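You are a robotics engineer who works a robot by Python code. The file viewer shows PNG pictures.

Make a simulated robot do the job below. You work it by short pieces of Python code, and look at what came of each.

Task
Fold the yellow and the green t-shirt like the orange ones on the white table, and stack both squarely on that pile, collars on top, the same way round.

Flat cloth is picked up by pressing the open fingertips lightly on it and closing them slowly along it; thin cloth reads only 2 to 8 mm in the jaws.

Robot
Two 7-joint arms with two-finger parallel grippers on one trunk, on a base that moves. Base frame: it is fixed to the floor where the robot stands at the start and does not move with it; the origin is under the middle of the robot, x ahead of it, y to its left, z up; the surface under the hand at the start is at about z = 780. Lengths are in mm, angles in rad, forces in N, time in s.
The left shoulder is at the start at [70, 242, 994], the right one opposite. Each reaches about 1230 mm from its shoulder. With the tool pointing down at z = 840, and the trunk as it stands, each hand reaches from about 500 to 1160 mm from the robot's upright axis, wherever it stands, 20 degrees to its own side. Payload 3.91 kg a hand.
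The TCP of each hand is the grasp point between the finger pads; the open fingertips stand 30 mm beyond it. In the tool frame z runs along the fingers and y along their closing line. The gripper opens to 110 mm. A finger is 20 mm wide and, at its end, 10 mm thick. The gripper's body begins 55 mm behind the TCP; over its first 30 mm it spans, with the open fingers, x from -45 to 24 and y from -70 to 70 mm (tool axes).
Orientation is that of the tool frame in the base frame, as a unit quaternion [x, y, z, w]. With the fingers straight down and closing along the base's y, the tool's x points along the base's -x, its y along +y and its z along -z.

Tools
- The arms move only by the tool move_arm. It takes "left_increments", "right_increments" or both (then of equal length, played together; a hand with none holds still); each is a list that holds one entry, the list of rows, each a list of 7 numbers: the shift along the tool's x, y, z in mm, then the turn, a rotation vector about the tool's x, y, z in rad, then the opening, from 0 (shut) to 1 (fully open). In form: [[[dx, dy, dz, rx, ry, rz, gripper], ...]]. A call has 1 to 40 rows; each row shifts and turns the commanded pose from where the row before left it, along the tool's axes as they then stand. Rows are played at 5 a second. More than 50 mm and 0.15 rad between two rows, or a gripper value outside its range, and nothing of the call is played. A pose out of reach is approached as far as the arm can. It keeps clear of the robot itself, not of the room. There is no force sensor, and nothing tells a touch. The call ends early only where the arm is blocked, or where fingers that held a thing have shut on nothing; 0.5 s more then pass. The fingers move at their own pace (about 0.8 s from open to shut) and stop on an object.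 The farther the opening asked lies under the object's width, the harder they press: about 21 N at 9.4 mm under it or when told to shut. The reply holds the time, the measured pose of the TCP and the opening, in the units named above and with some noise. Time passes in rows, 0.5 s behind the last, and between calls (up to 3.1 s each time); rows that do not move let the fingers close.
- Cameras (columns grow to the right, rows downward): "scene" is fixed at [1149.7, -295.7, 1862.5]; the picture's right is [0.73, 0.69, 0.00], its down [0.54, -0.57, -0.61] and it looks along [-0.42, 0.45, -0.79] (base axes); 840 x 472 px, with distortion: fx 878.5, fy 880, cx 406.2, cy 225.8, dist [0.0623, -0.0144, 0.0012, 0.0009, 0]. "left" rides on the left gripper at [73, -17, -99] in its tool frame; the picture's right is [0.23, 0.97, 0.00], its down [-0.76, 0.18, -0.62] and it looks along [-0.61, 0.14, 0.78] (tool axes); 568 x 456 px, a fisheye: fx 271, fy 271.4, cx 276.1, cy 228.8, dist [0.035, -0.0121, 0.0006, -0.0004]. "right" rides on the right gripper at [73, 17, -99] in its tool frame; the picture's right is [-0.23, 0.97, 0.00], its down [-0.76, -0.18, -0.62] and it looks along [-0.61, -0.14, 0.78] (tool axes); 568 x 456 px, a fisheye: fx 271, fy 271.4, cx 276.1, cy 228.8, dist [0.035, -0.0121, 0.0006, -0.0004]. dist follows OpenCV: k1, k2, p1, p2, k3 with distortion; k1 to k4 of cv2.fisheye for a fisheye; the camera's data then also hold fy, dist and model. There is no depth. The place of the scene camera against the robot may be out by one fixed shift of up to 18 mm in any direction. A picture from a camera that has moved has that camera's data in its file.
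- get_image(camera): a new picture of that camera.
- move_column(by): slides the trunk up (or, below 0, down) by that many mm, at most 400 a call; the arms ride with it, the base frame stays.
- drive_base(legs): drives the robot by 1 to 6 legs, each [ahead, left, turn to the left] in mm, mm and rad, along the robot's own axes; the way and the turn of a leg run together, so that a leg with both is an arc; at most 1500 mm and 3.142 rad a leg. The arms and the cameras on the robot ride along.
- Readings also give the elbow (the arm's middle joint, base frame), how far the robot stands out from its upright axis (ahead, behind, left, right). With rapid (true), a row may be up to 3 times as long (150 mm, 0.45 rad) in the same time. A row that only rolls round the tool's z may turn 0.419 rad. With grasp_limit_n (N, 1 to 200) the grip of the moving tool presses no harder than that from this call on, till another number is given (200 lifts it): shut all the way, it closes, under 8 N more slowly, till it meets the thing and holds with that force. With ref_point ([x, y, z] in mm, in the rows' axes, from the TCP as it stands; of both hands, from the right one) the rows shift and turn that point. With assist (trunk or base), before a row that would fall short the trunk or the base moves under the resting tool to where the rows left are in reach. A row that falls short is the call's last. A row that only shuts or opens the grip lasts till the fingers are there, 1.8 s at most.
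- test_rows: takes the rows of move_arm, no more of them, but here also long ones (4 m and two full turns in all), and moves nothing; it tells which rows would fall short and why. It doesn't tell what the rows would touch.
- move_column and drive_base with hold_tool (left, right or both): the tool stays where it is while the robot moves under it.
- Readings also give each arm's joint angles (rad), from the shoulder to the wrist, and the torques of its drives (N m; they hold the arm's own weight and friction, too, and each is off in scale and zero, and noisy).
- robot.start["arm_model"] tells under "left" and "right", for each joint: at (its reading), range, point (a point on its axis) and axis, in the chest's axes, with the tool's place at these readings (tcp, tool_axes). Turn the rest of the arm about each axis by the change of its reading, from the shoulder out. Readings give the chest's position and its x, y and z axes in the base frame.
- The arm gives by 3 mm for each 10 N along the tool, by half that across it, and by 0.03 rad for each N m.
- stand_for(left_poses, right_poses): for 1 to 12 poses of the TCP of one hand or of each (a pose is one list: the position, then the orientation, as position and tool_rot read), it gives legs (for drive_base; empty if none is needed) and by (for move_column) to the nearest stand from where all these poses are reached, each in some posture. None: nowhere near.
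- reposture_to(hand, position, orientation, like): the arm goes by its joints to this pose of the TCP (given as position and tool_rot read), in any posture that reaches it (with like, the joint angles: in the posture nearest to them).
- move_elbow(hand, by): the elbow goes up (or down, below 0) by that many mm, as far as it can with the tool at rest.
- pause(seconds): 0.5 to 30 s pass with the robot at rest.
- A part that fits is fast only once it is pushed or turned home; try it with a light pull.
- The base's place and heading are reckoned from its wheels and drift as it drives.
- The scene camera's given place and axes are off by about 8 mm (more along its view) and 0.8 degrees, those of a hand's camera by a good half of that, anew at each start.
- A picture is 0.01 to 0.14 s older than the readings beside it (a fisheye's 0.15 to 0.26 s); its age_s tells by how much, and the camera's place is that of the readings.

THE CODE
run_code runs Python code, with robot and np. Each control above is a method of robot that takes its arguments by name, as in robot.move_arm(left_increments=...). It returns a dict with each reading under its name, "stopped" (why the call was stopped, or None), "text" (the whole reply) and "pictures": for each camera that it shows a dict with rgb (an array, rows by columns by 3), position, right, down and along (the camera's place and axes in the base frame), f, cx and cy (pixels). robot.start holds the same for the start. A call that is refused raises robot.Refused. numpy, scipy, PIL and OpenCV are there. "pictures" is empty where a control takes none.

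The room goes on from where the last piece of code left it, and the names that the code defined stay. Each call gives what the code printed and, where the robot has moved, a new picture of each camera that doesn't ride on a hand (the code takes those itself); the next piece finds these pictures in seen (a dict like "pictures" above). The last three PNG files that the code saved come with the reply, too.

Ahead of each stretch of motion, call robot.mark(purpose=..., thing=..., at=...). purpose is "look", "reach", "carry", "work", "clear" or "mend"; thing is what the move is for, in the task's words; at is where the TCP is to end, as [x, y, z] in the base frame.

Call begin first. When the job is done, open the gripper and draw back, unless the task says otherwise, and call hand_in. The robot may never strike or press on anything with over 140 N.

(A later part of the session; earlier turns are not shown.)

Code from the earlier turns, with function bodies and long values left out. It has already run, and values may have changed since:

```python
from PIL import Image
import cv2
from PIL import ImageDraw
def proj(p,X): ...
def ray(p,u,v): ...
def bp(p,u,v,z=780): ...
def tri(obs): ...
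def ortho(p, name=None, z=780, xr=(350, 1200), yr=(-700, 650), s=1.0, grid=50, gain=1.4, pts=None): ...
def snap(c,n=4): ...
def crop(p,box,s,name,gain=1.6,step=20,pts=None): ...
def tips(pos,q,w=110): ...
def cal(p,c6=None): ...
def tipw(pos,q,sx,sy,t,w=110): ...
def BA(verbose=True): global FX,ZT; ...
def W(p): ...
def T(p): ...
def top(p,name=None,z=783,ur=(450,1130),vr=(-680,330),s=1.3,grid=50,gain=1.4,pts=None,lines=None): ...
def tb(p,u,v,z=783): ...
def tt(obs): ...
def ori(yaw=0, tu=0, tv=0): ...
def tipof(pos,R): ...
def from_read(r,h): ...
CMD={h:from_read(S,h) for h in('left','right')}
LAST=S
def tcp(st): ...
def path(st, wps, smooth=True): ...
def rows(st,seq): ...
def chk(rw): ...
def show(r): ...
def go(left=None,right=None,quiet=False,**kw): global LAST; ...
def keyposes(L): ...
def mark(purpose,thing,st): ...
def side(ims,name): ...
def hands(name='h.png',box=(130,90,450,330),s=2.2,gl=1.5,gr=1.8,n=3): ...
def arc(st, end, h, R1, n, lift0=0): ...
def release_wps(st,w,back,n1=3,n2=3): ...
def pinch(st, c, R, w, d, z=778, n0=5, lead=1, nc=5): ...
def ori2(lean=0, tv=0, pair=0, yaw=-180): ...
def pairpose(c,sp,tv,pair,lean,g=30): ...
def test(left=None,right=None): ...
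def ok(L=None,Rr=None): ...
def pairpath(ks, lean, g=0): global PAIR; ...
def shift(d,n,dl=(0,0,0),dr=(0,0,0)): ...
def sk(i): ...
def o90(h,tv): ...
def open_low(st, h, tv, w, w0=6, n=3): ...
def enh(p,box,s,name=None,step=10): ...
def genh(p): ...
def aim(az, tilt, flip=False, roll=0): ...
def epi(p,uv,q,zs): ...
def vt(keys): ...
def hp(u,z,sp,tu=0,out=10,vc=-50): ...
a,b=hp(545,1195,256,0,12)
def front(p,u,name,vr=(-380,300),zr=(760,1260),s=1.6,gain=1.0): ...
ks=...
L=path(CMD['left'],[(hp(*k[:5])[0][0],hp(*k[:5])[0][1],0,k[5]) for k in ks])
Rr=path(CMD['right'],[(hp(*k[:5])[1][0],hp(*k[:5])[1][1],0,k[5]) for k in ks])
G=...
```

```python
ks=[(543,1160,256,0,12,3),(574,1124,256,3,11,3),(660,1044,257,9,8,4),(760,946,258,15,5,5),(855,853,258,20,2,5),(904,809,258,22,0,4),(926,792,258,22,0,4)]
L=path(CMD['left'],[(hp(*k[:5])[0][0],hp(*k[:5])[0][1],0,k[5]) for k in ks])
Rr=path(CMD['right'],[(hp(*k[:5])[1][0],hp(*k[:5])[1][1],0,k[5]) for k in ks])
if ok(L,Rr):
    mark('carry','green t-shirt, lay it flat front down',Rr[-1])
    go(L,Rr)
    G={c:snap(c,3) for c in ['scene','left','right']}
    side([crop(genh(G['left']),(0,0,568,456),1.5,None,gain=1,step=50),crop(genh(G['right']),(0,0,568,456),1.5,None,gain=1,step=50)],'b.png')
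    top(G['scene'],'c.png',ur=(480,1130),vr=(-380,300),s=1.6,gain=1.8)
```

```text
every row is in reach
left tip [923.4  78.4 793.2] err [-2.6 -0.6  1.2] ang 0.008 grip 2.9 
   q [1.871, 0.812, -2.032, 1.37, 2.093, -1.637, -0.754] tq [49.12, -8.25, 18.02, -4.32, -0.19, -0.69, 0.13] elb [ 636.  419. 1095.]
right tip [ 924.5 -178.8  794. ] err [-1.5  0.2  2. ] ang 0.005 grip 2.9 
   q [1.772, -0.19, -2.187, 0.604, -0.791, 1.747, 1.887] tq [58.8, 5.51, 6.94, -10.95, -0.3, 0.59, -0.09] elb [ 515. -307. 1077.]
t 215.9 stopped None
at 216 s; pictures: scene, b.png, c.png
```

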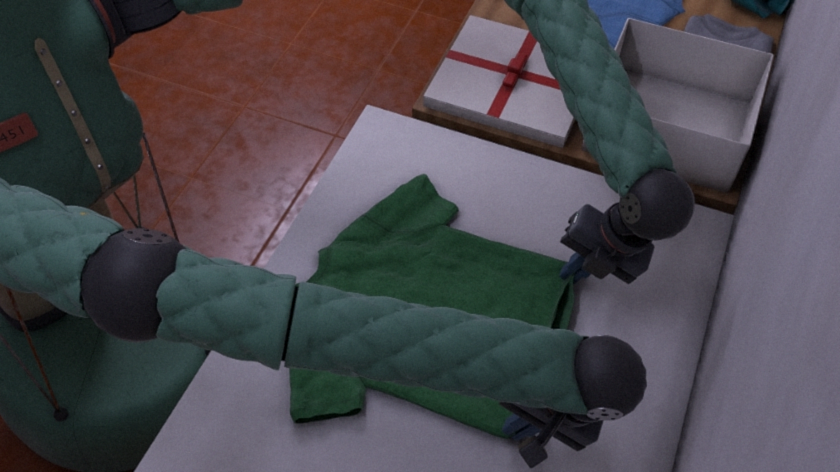

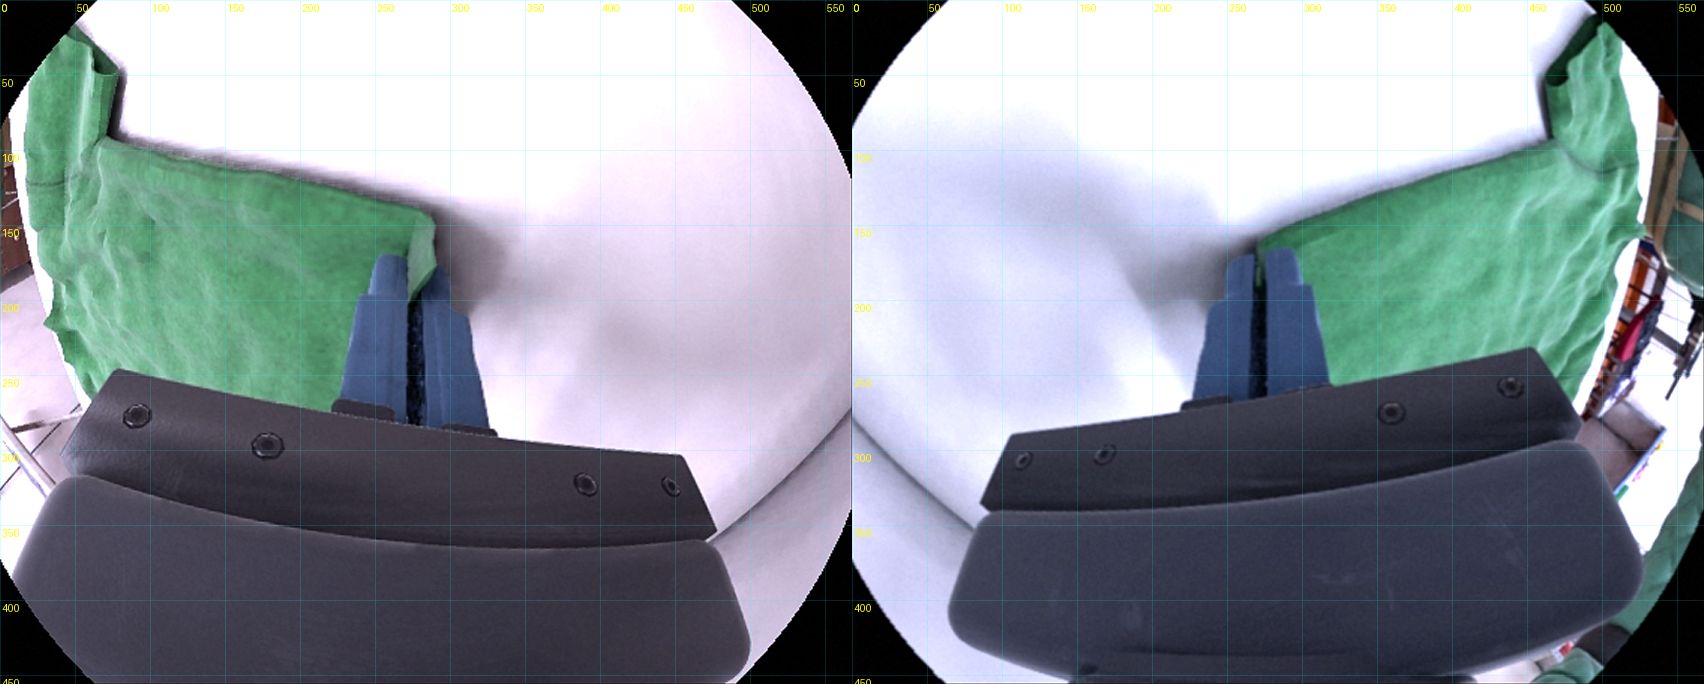

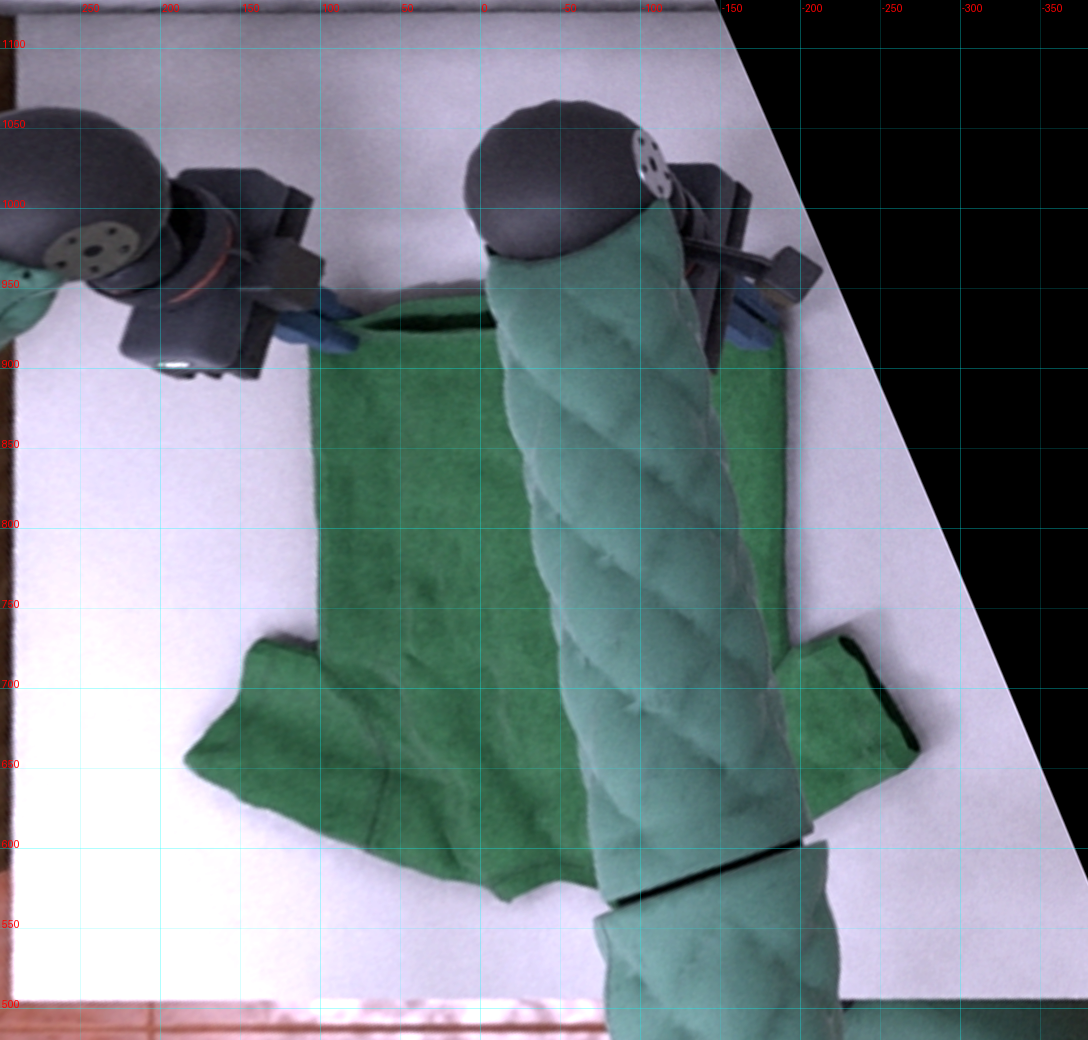

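```python
def rel(h,yaw,end,Rend):
    st=CMD[h]
    s=path((st[0],st[1],4),[(st[0]+np.array([-8,0,4.]),ori(yaw,22,0),24,3)],smooth=False)
    s+=path(s[-1],[(st[0]+np.array([14,0,8.]),ori(yaw,15,0),28,3),(st[0]+np.array([40,0,14.]),ori(yaw,7,0),30,3),(st[0]+np.array([42,0,50.]),ori(yaw+(12),3,0),30,3),(end,Rend,32,10)])
    return s
L=rel('left',-90,(945,100,900),ori(-10));Rr=rel('right',-270,(790,-10,990),ori(-195))
print(chk(rows(CMD['left'],L)),chk(rows(CMD['right'],Rr)))
if ok(L,Rr):
    mark('clear','green t-shirt, hem corners',Rr[-1])
    go(L,Rr)
    G={c:snap(c,4) for c in ['scene','left','right']}
    side([crop(genh(G['left']),(0,0,568,456),1.5,None,gain=1,step=50),crop(genh(G['right']),(0,0,568,456),1.5,None,gain=1,step=50)],'b.png')
    top(genh(G['scene']),'c.png',ur=(520,1000),vr=(-320,230),s=2.2,gain=1.0)
```

```text
(np.float64(14.8), np.float64(0.119)) (np.float64(45.6), np.float64(0.11))
every row is in reach
left tip [941.9 100.8 902.7] err [-3.1  0.8  2.7] ang 0.002 grip 32.6 
   q [2.145, 0.874, -2.164, 1.538, 1.925, -1.45, 0.712] tq [43.25, -16.3, 19.16, -6.04, -0.17, -0.41, 0.05] elb [ 588.  463. 1177.]
right tip [786.9  -9.5 992.1] err [-3.1  0.5  2.1] ang 0.003 grip 32.8 
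   q [2.124, -0.007, -1.871, 1.354, -0.969, 1.426, 1.141] tq [46.58, 10.02, 13.41, -11.1, -0.23, 0.23, -0.26] elb [ 433. -374. 1268.]
t 222.0 stopped None
at 222 s; pictures: scene, b.png, c.png
```

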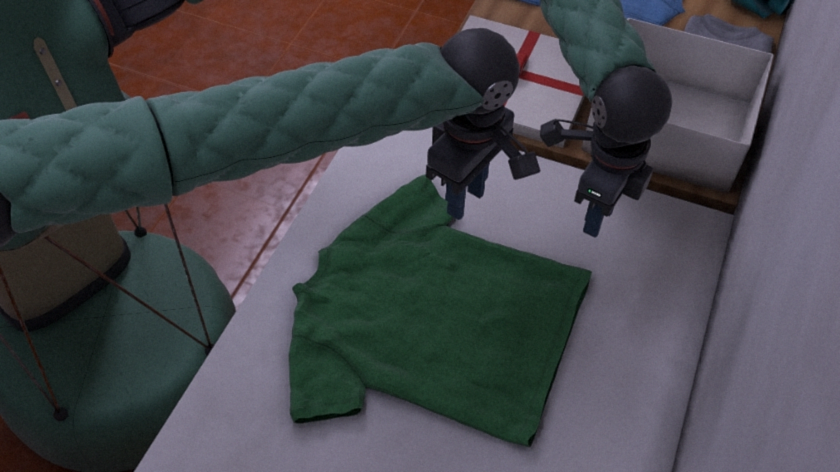

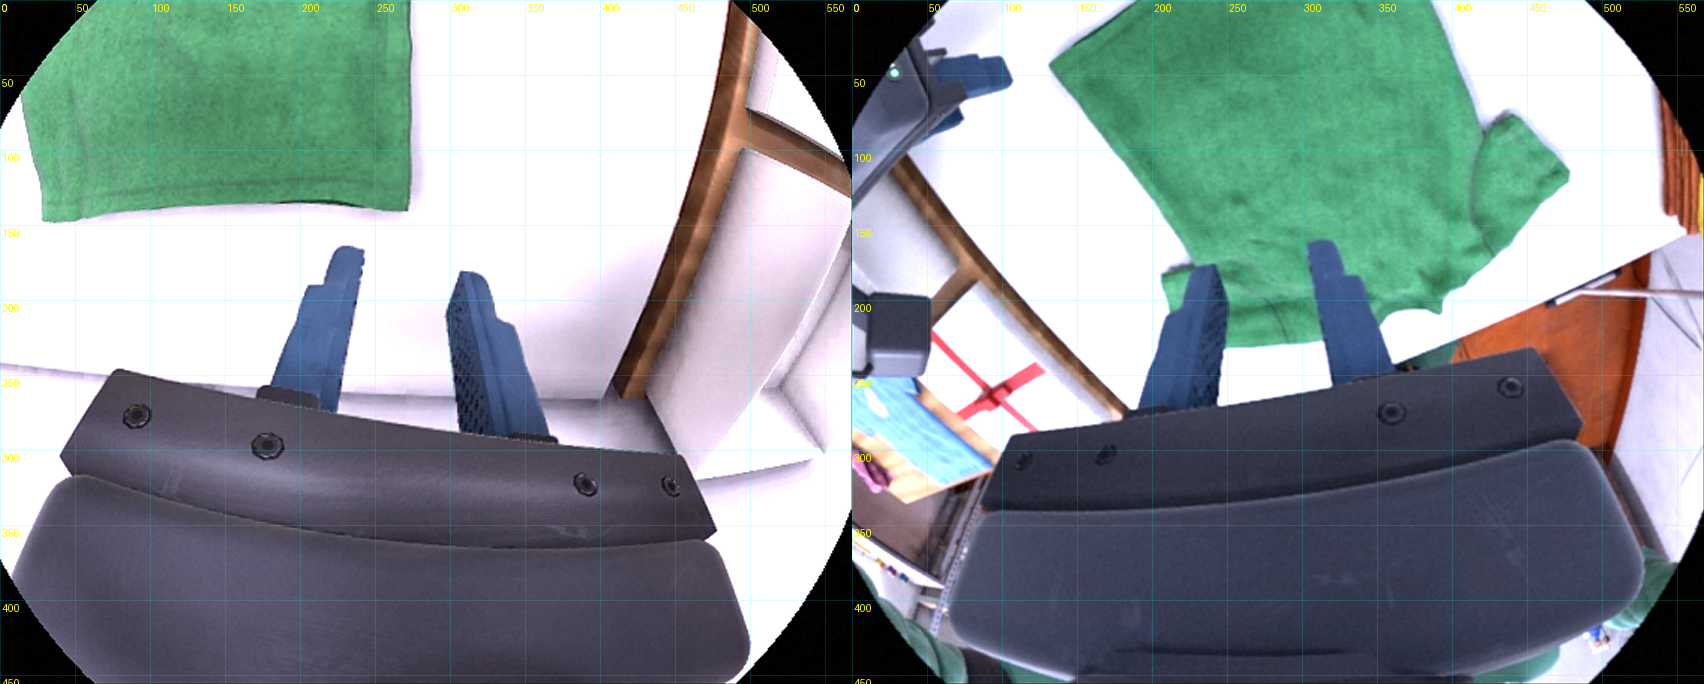

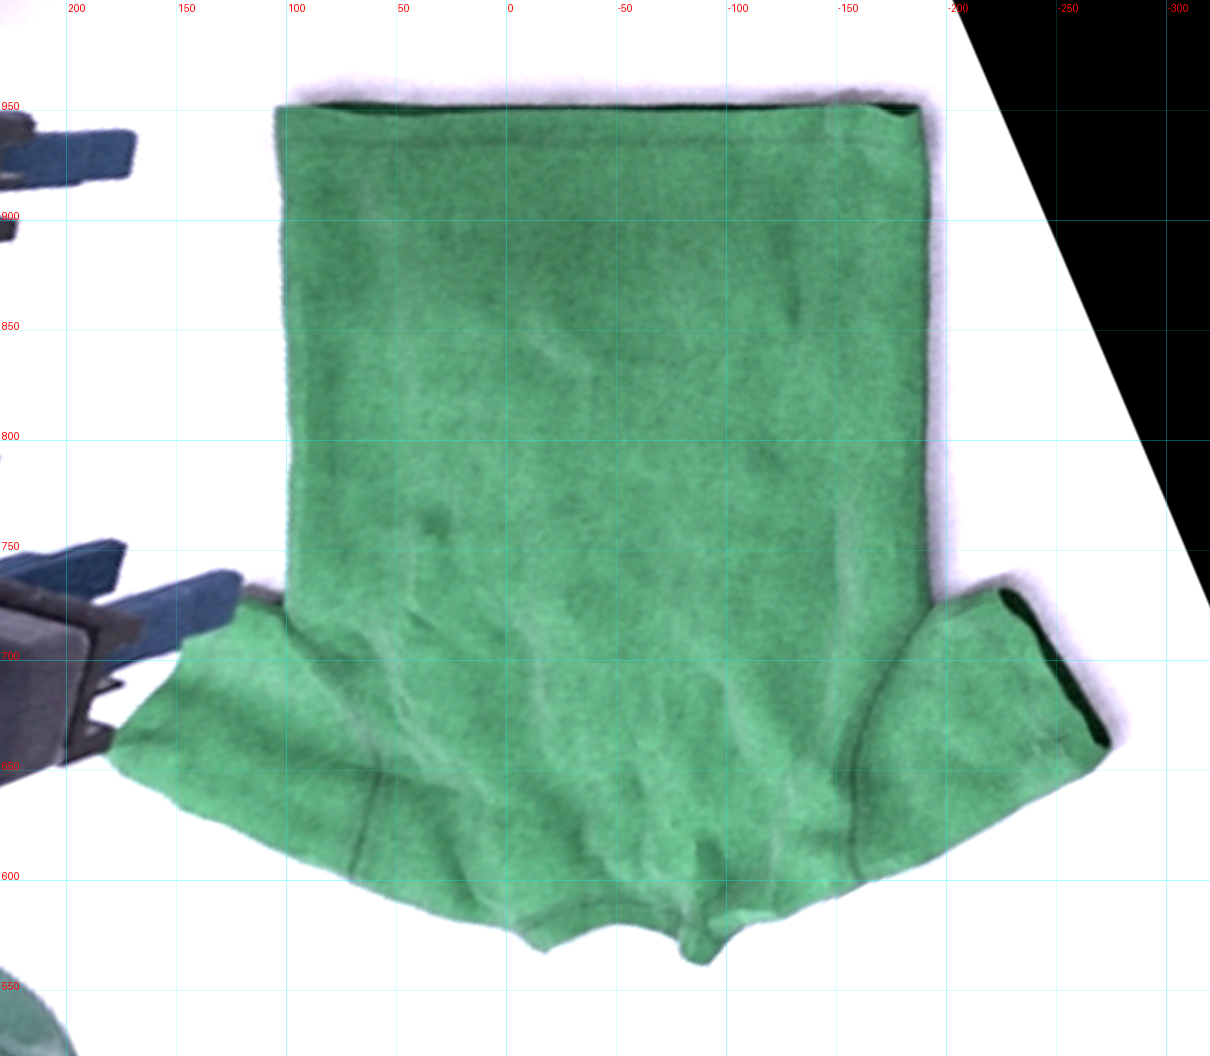

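```python
crop(genh(G['scene']),(270,160,480,440),4,'a.png',gain=1,step=20)
top(genh(G['right']),'b.png',ur=(520,1000),vr=(-320,230),s=2.2,gain=1.0)
top(genh(G['left']),'c.png',ur=(800,1000),vr=(-220,160),s=3,gain=1.0)
```

```text
at 222 s; pictures: a.png, b.png, c.png
```

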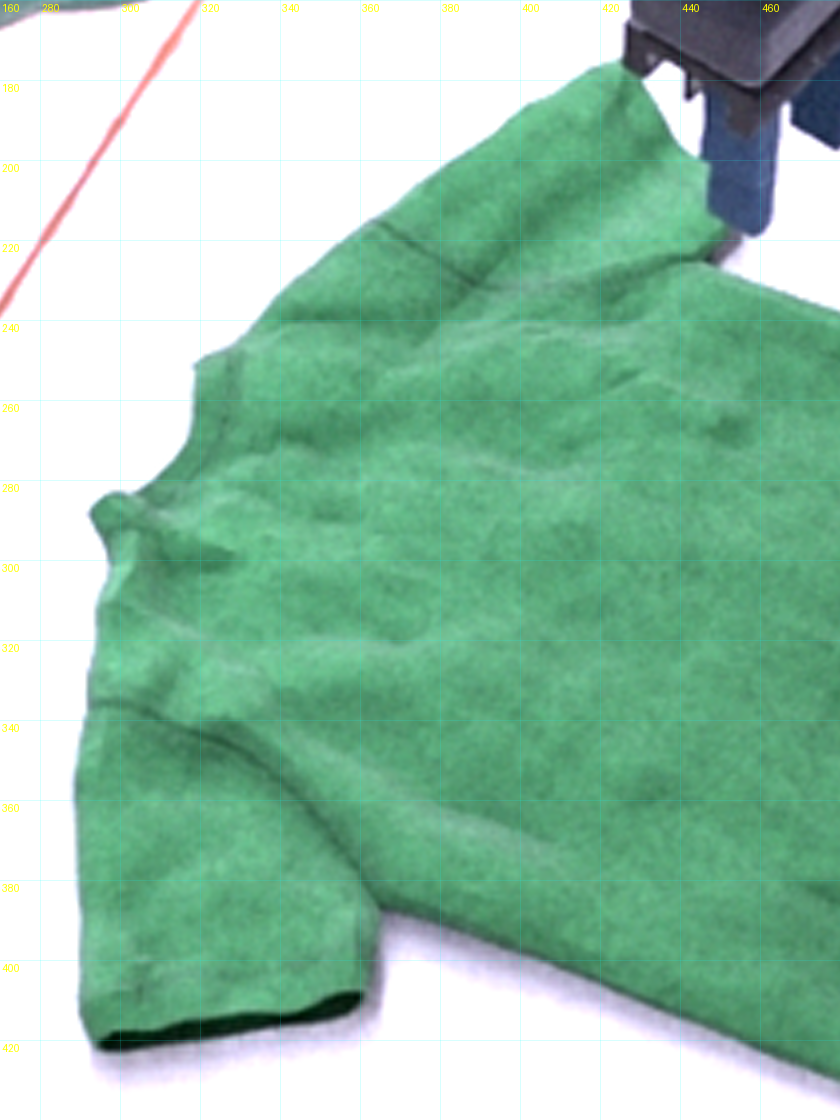

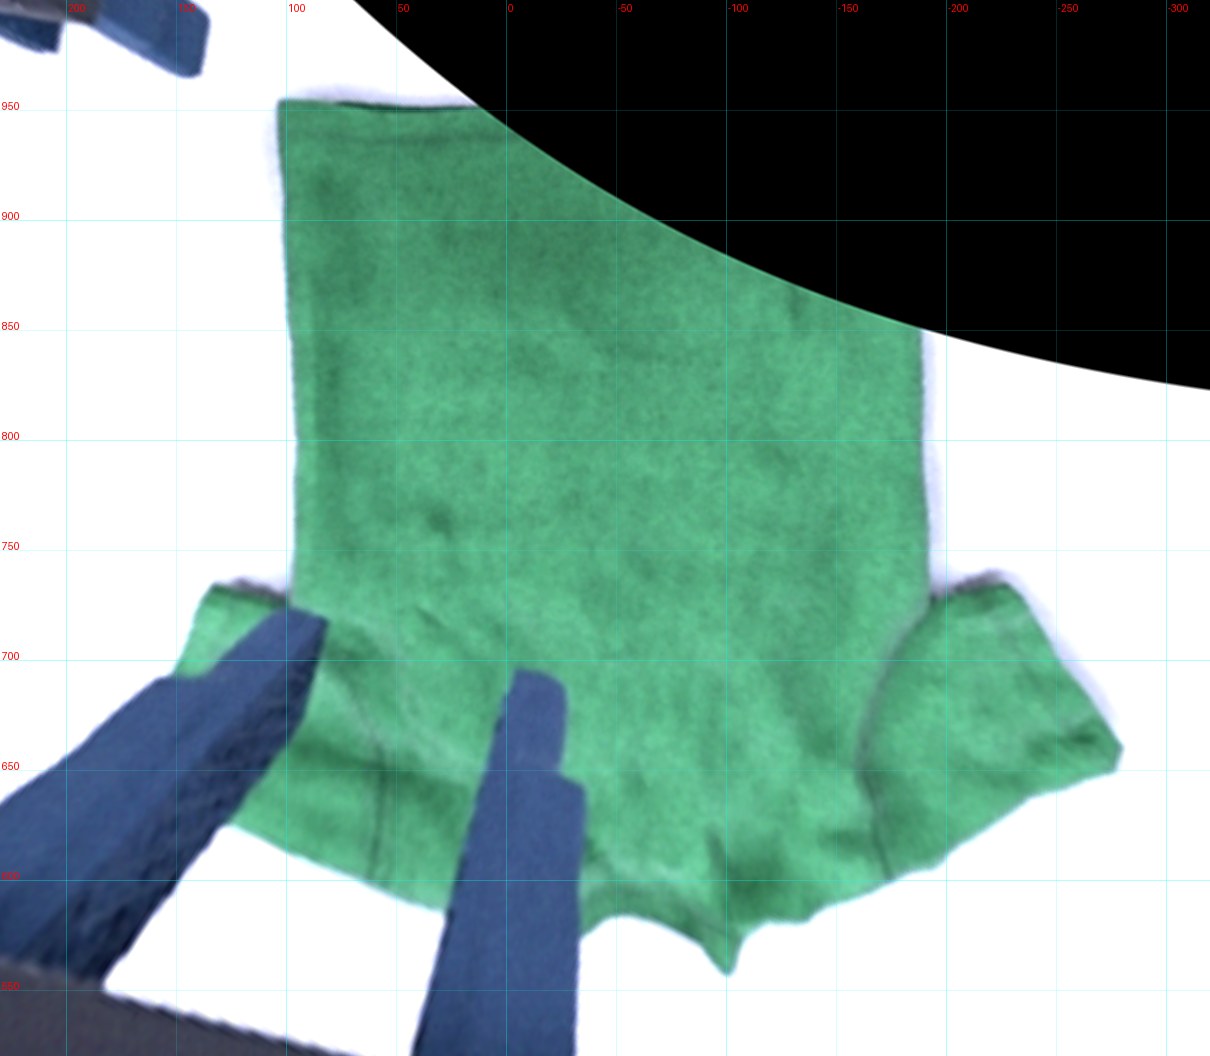

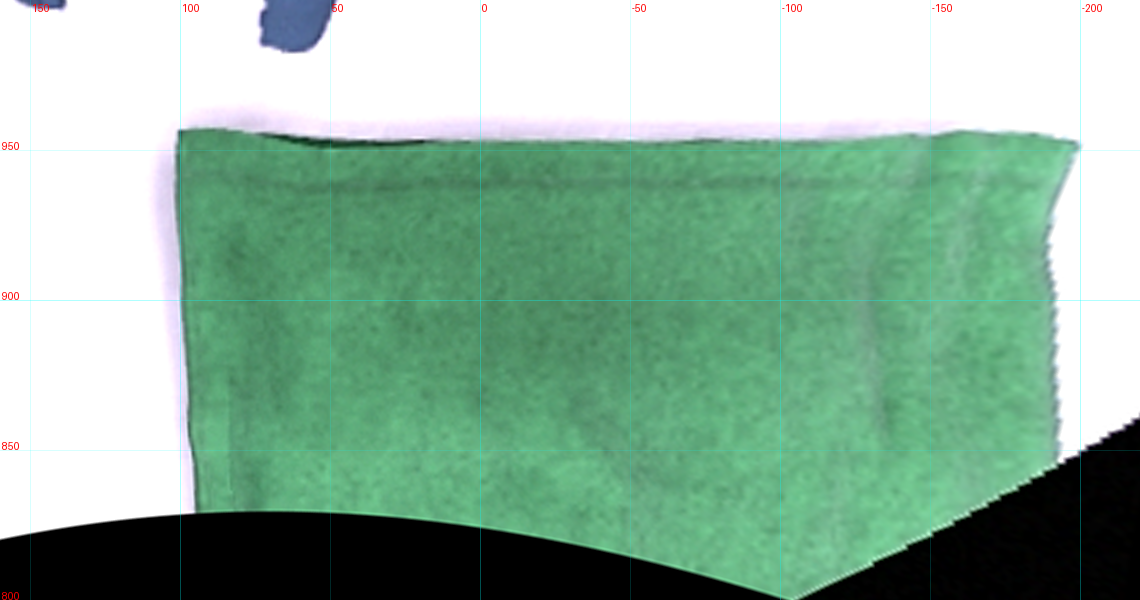

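```python
L=pinch(CMD['left'],(940,77),ori(0),30,(0,-1),n0=9)
Rr=pinch(CMD['right'],(670,137),ori(-180),34,(0,-1),n0=9)
print(chk(rows(CMD['left'],L)),chk(rows(CMD['right'],Rr)),L[-1][0],Rr[-1][0])
if ok(L,Rr):
    mark('reach','green t-shirt, sleeve and hem corner of the first side',Rr[-1])
    go(L,Rr)
    Q=hands('b.png',box=(60,0,500,300),s=1.9,gl=1.5,gr=1.8)
```

```text
(np.float64(13.8), np.float64(0.019)) (np.float64(47.6), np.float64(0.029)) [940.  64. 778.] [670. 122. 778.]
every row is in reach
left tip [937.   65.1 782.4] err [-3.   1.1  4.4] ang 0.006 grip 3.4 
   q [1.97, 0.848, -2.133, 1.567, 1.826, -1.321, 0.967] tq [42.01, -10.32, 16.45, -3.86, -0.29, -0.23, 0.02] elb [ 619.  442. 1124.]
right tip [666.  123.6 782.3] err [-4.   1.6  4.3] ang 0.01 grip 7.5 
   q [2.0, -0.157, -1.943, 1.627, -1.138, 1.131, 1.253] tq [39.72, 10.49, 10.19, -5.63, -0.54, 0.58, -0.25] elb [ 480. -308. 1202.]
t 231.2 stopped None
at 231 s; pictures: scene, b.png
```

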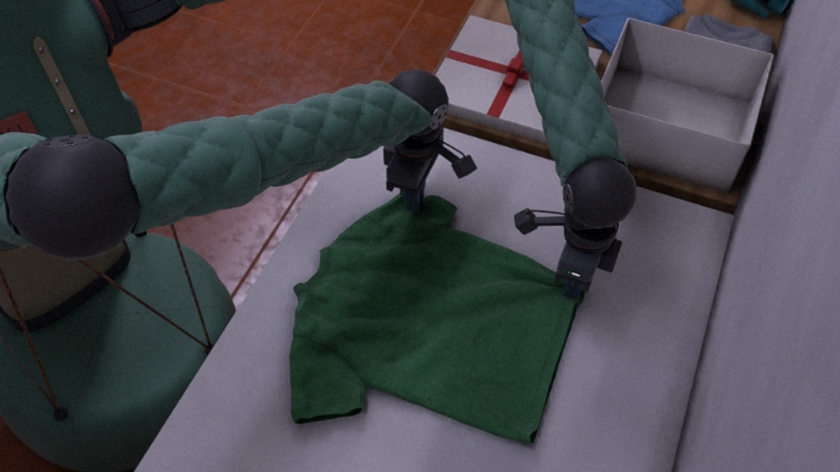

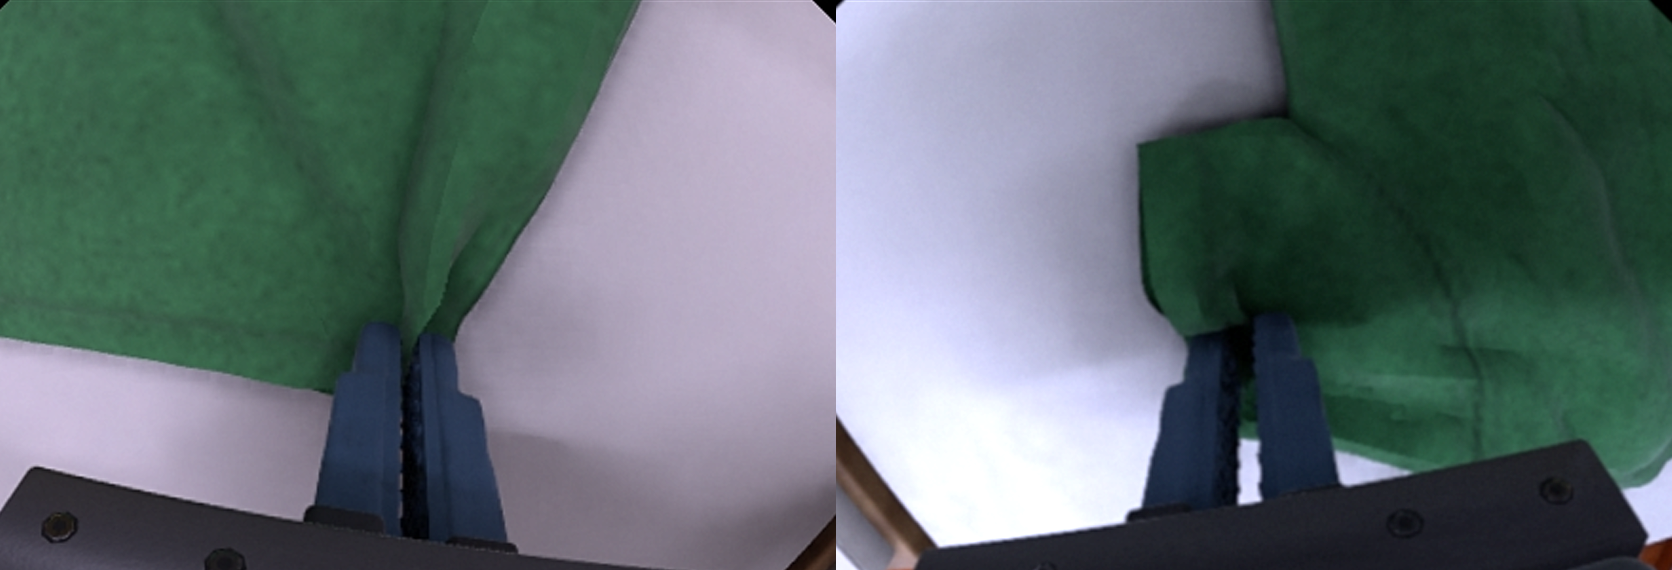

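```python
L=arc(CMD['left'],(940,2,797),26,ori(0,0,-45),14)
Rr=arc(CMD['right'],(670,-66,805),82,ori(-180,0,-45),14)
print(chk(rows(CMD['left'],L)),chk(rows(CMD['right'],Rr)))
if ok(L,Rr):
    mark('work','green t-shirt, fold the first side in',Rr[-1])
    go(L,Rr)
    G={c:snap(c,3) for c in ['scene','left','right']}
    side([crop(genh(G['left']),(0,0,568,456),1.5,None,gain=1,step=50),crop(genh(G['right']),(0,0,568,456),1.5,None,gain=1,step=50)],'b.png')
    top(genh(G['scene']),'c.png',ur=(520,1000),vr=(-320,230),s=2.2,gain=1.0,z=790)
```

```text
(np.float64(11.9), np.float64(0.083)) (np.float64(31.0), np.float64(0.083))
every row is in reach
left tip [937.7   0.9 798.1] err [-2.3 -1.1  1.1] ang 0.003 grip 3.2 
   q [1.948, 0.436, -2.286, 1.361, 1.676, -1.829, 1.08] tq [55.78, -3.23, 14.94, -7.48, -0.68, -0.87, 0.11] elb [ 666.  231. 1156.]
right tip [668.  -65.8 806.1] err [-2.   0.2  1.1] ang 0.004 grip 3.4 
   q [1.656, 0.478, -1.717, 1.874, -1.018, 0.805, 0.791] tq [46.52, -0.94, 17.08, -0.24, 0.06, -0.27, -0.24] elb [ 373. -625. 1031.]
t 235.2 stopped None
at 236 s; pictures: scene, b.png, c.png
```

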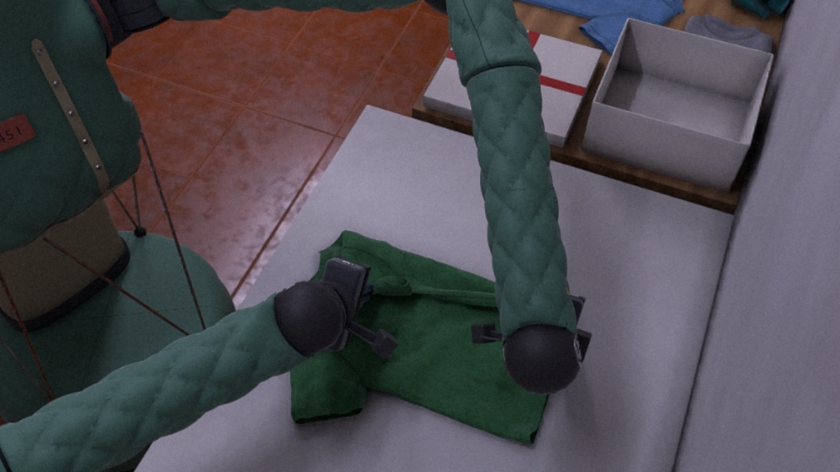

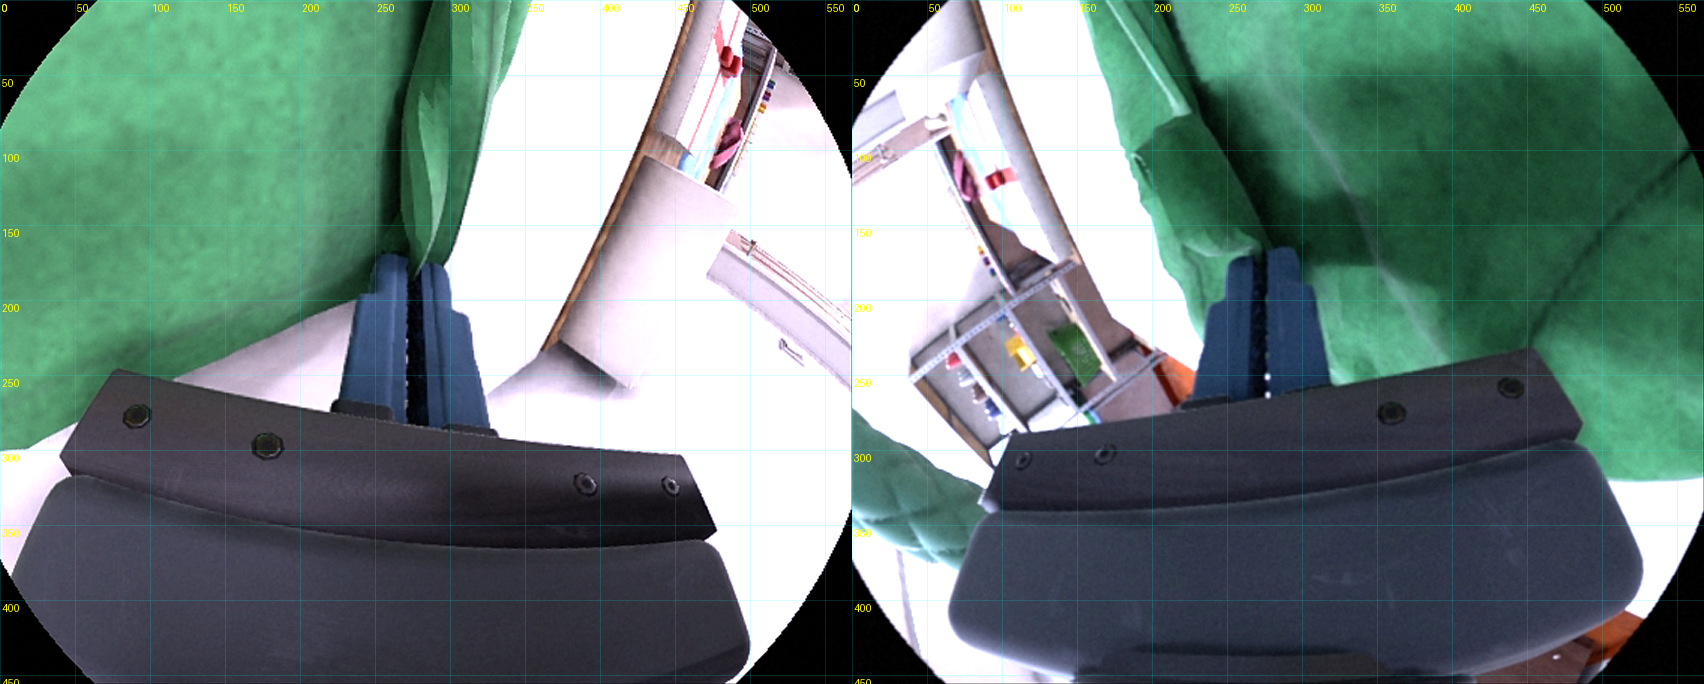

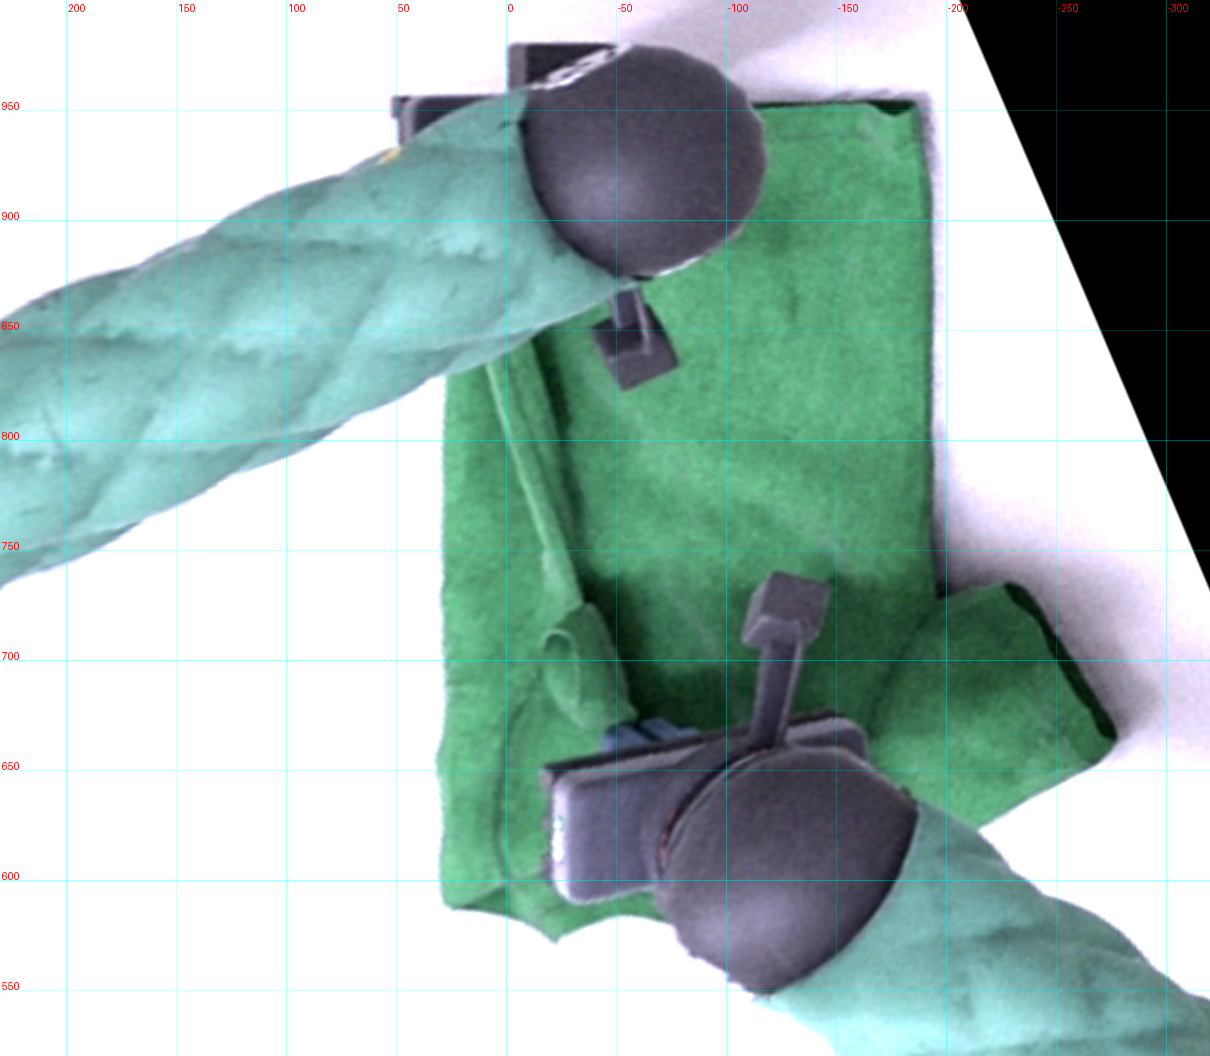

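```python
def rel2(h,yaw,sg,w,sweep,dz,end):
    st=CMD[h];y=st[1].apply([0,1,0]);y=y if y[2]>0 else -y
    p1=st[0]+y*(w-4)/2
    s=path((st[0],st[1],4),[(p1,None,w,3)],smooth=False)
    p2=p1+np.array([0,sg*sweep*0.45,dz*0.4]);p3=p1+np.array([0,sg*sweep,dz])
    s+=path(s[-1],[(p2,ori(yaw,0,sg*36),w,3),(p3,ori(yaw,0,sg*24),w,3),(end,ori(yaw),w+6,7)])
    return s
L=rel2('left',0,-1,24,62,-4,(940,-150,850));Rr=rel2('right',-180,-1,24,66,-4,(668,-225,860))
print([q[0].round(0) for q in L[:9]],chk(rows(CMD['left'],L)),chk(rows(CMD['right'],Rr)))
if ok(L,Rr):
    mark('clear','green t-shirt, first side',Rr[-1])
    go(L,Rr)
    G={c:snap(c,3) for c in ['scene','left','right']}
    side([crop(genh(G['left']),(0,0,568,456),1.5,None,gain=1,step=50),crop(genh(G['right']),(0,0,568,456),1.5,None,gain=1,step=50)],'b.png')
    top(genh(G['scene']),'c.png',ur=(520,1000),vr=(-320,130),s=2.2,gain=1.0,z=790)
```

```text
[array([940.,   4., 799.]), array([940.,   7., 802.]), array([940.,   9., 804.]), array([940.,   0., 804.]), array([940.,  -9., 803.]), array([940., -19., 802.]), array([940., -29., 802.]), array([940., -41., 801.]), array([940., -53., 800.])] (np.float64(18.2), np.float64(0.07)) (np.float64(18.7), np.float64(0.07))
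every row is in reach
left tip [ 937.9 -150.8  851.1] err [-2.1 -0.8  1.1] ang 0.005 grip 30.2 
   q [1.904, 0.538, -1.955, 1.356, 1.888, -1.424, 1.094] tq [54.95, -3.82, 18.3, -5.39, -0.24, -0.26, 0.12] elb [ 666.  278. 1138.]
right tip [ 666.3 -224.5  860.8] err [-1.7  0.5  0.8] ang 0.005 grip 29.6 
   q [2.047, 0.435, -1.962, 1.868, -1.206, 1.286, 0.941] tq [46.08, -0.73, 15.79, -6.01, -0.43, 0.36, -0.06] elb [ 342. -594. 1213.]
t 239.4 stopped None
at 239 s; pictures: scene, b.png, c.png
```

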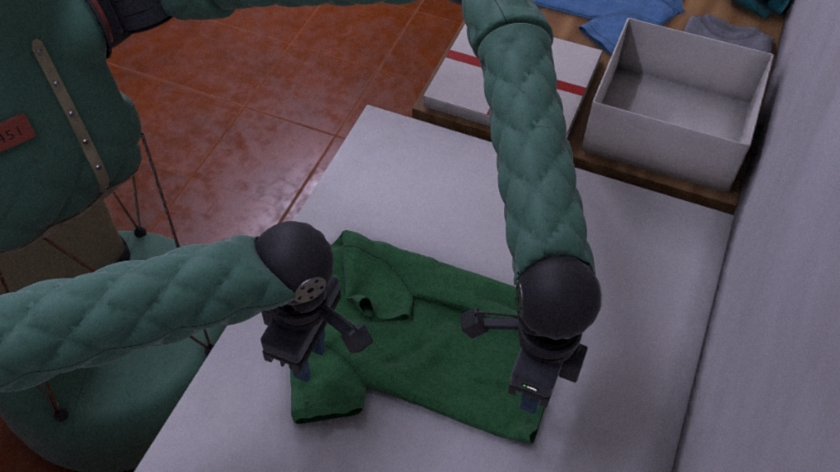

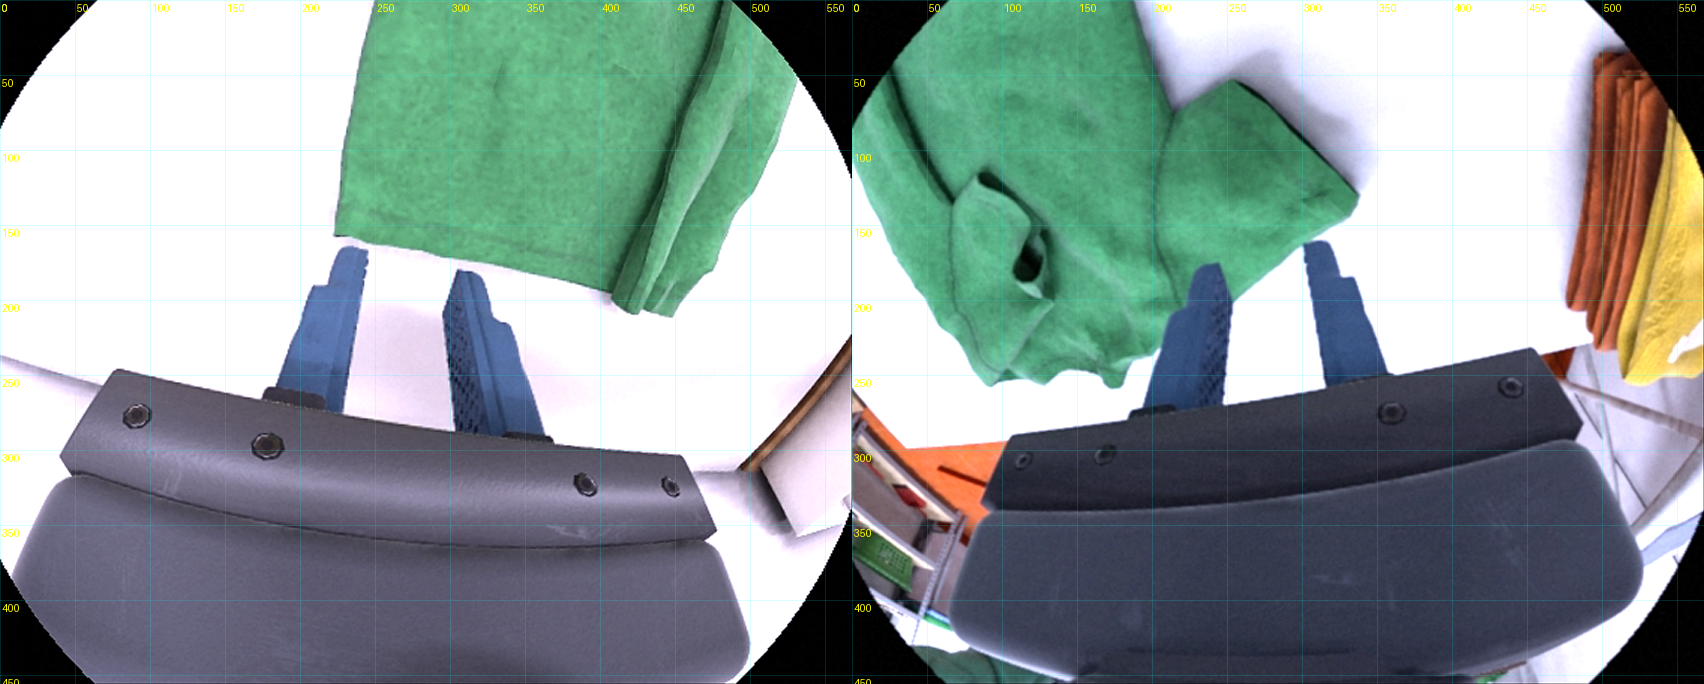

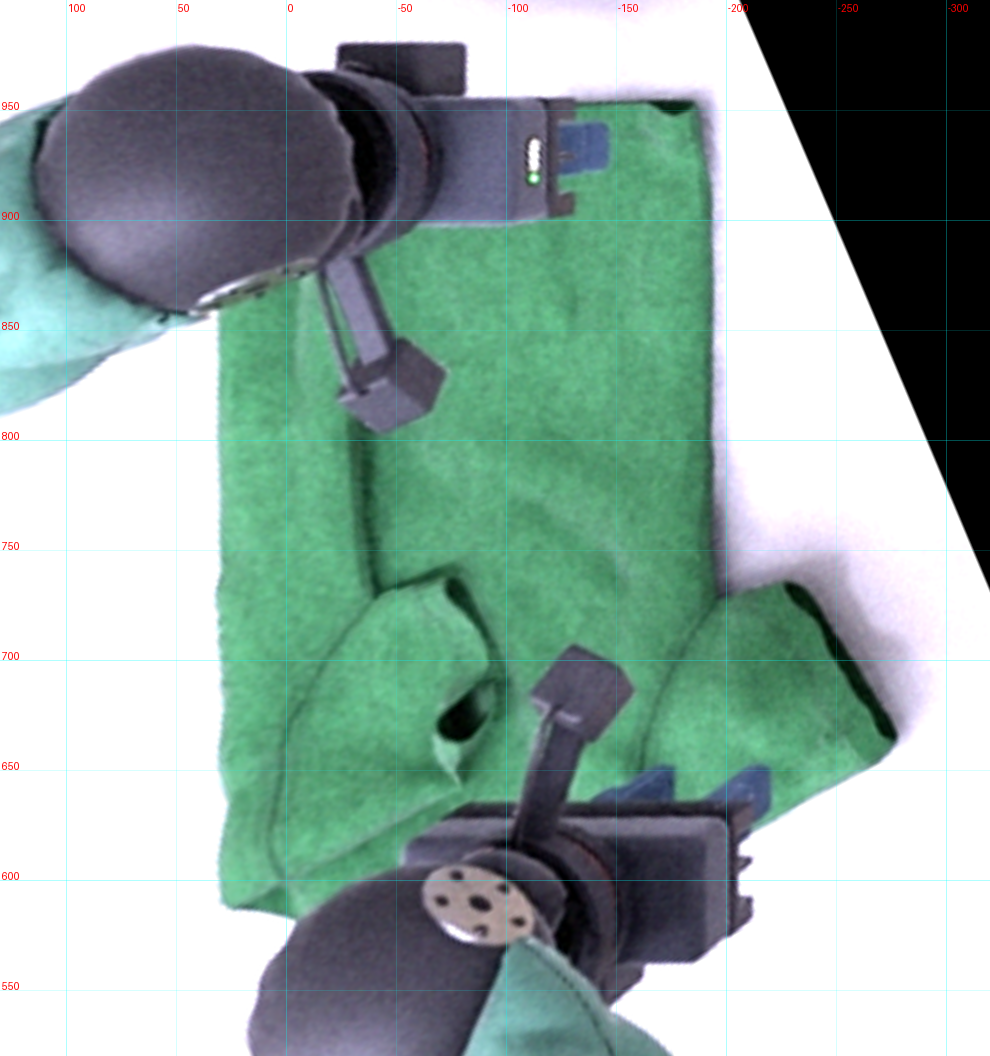

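```python
top(genh(G['left']),'a.png',ur=(820,990),vr=(-220,80),s=3.5,gain=1.0,z=786)
top(genh(G['right']),'b.png',ur=(540,800),vr=(-310,60),s=3,gain=1.0,z=790)
print(tt([(G['scene'],359,298),(G['right'],109,189)]))
side([crop(genh(G['scene']),(320,220,440,340),6,None,gain=1,step=10),crop(genh(G['right']),(50,90,190,270),5,None,gain=1,step=10)],'c.png')
```

```text
(array([677.8, -99.4, 836. ]), array([3., 3.]))
at 239 s; pictures: a.png, b.png, c.png
```

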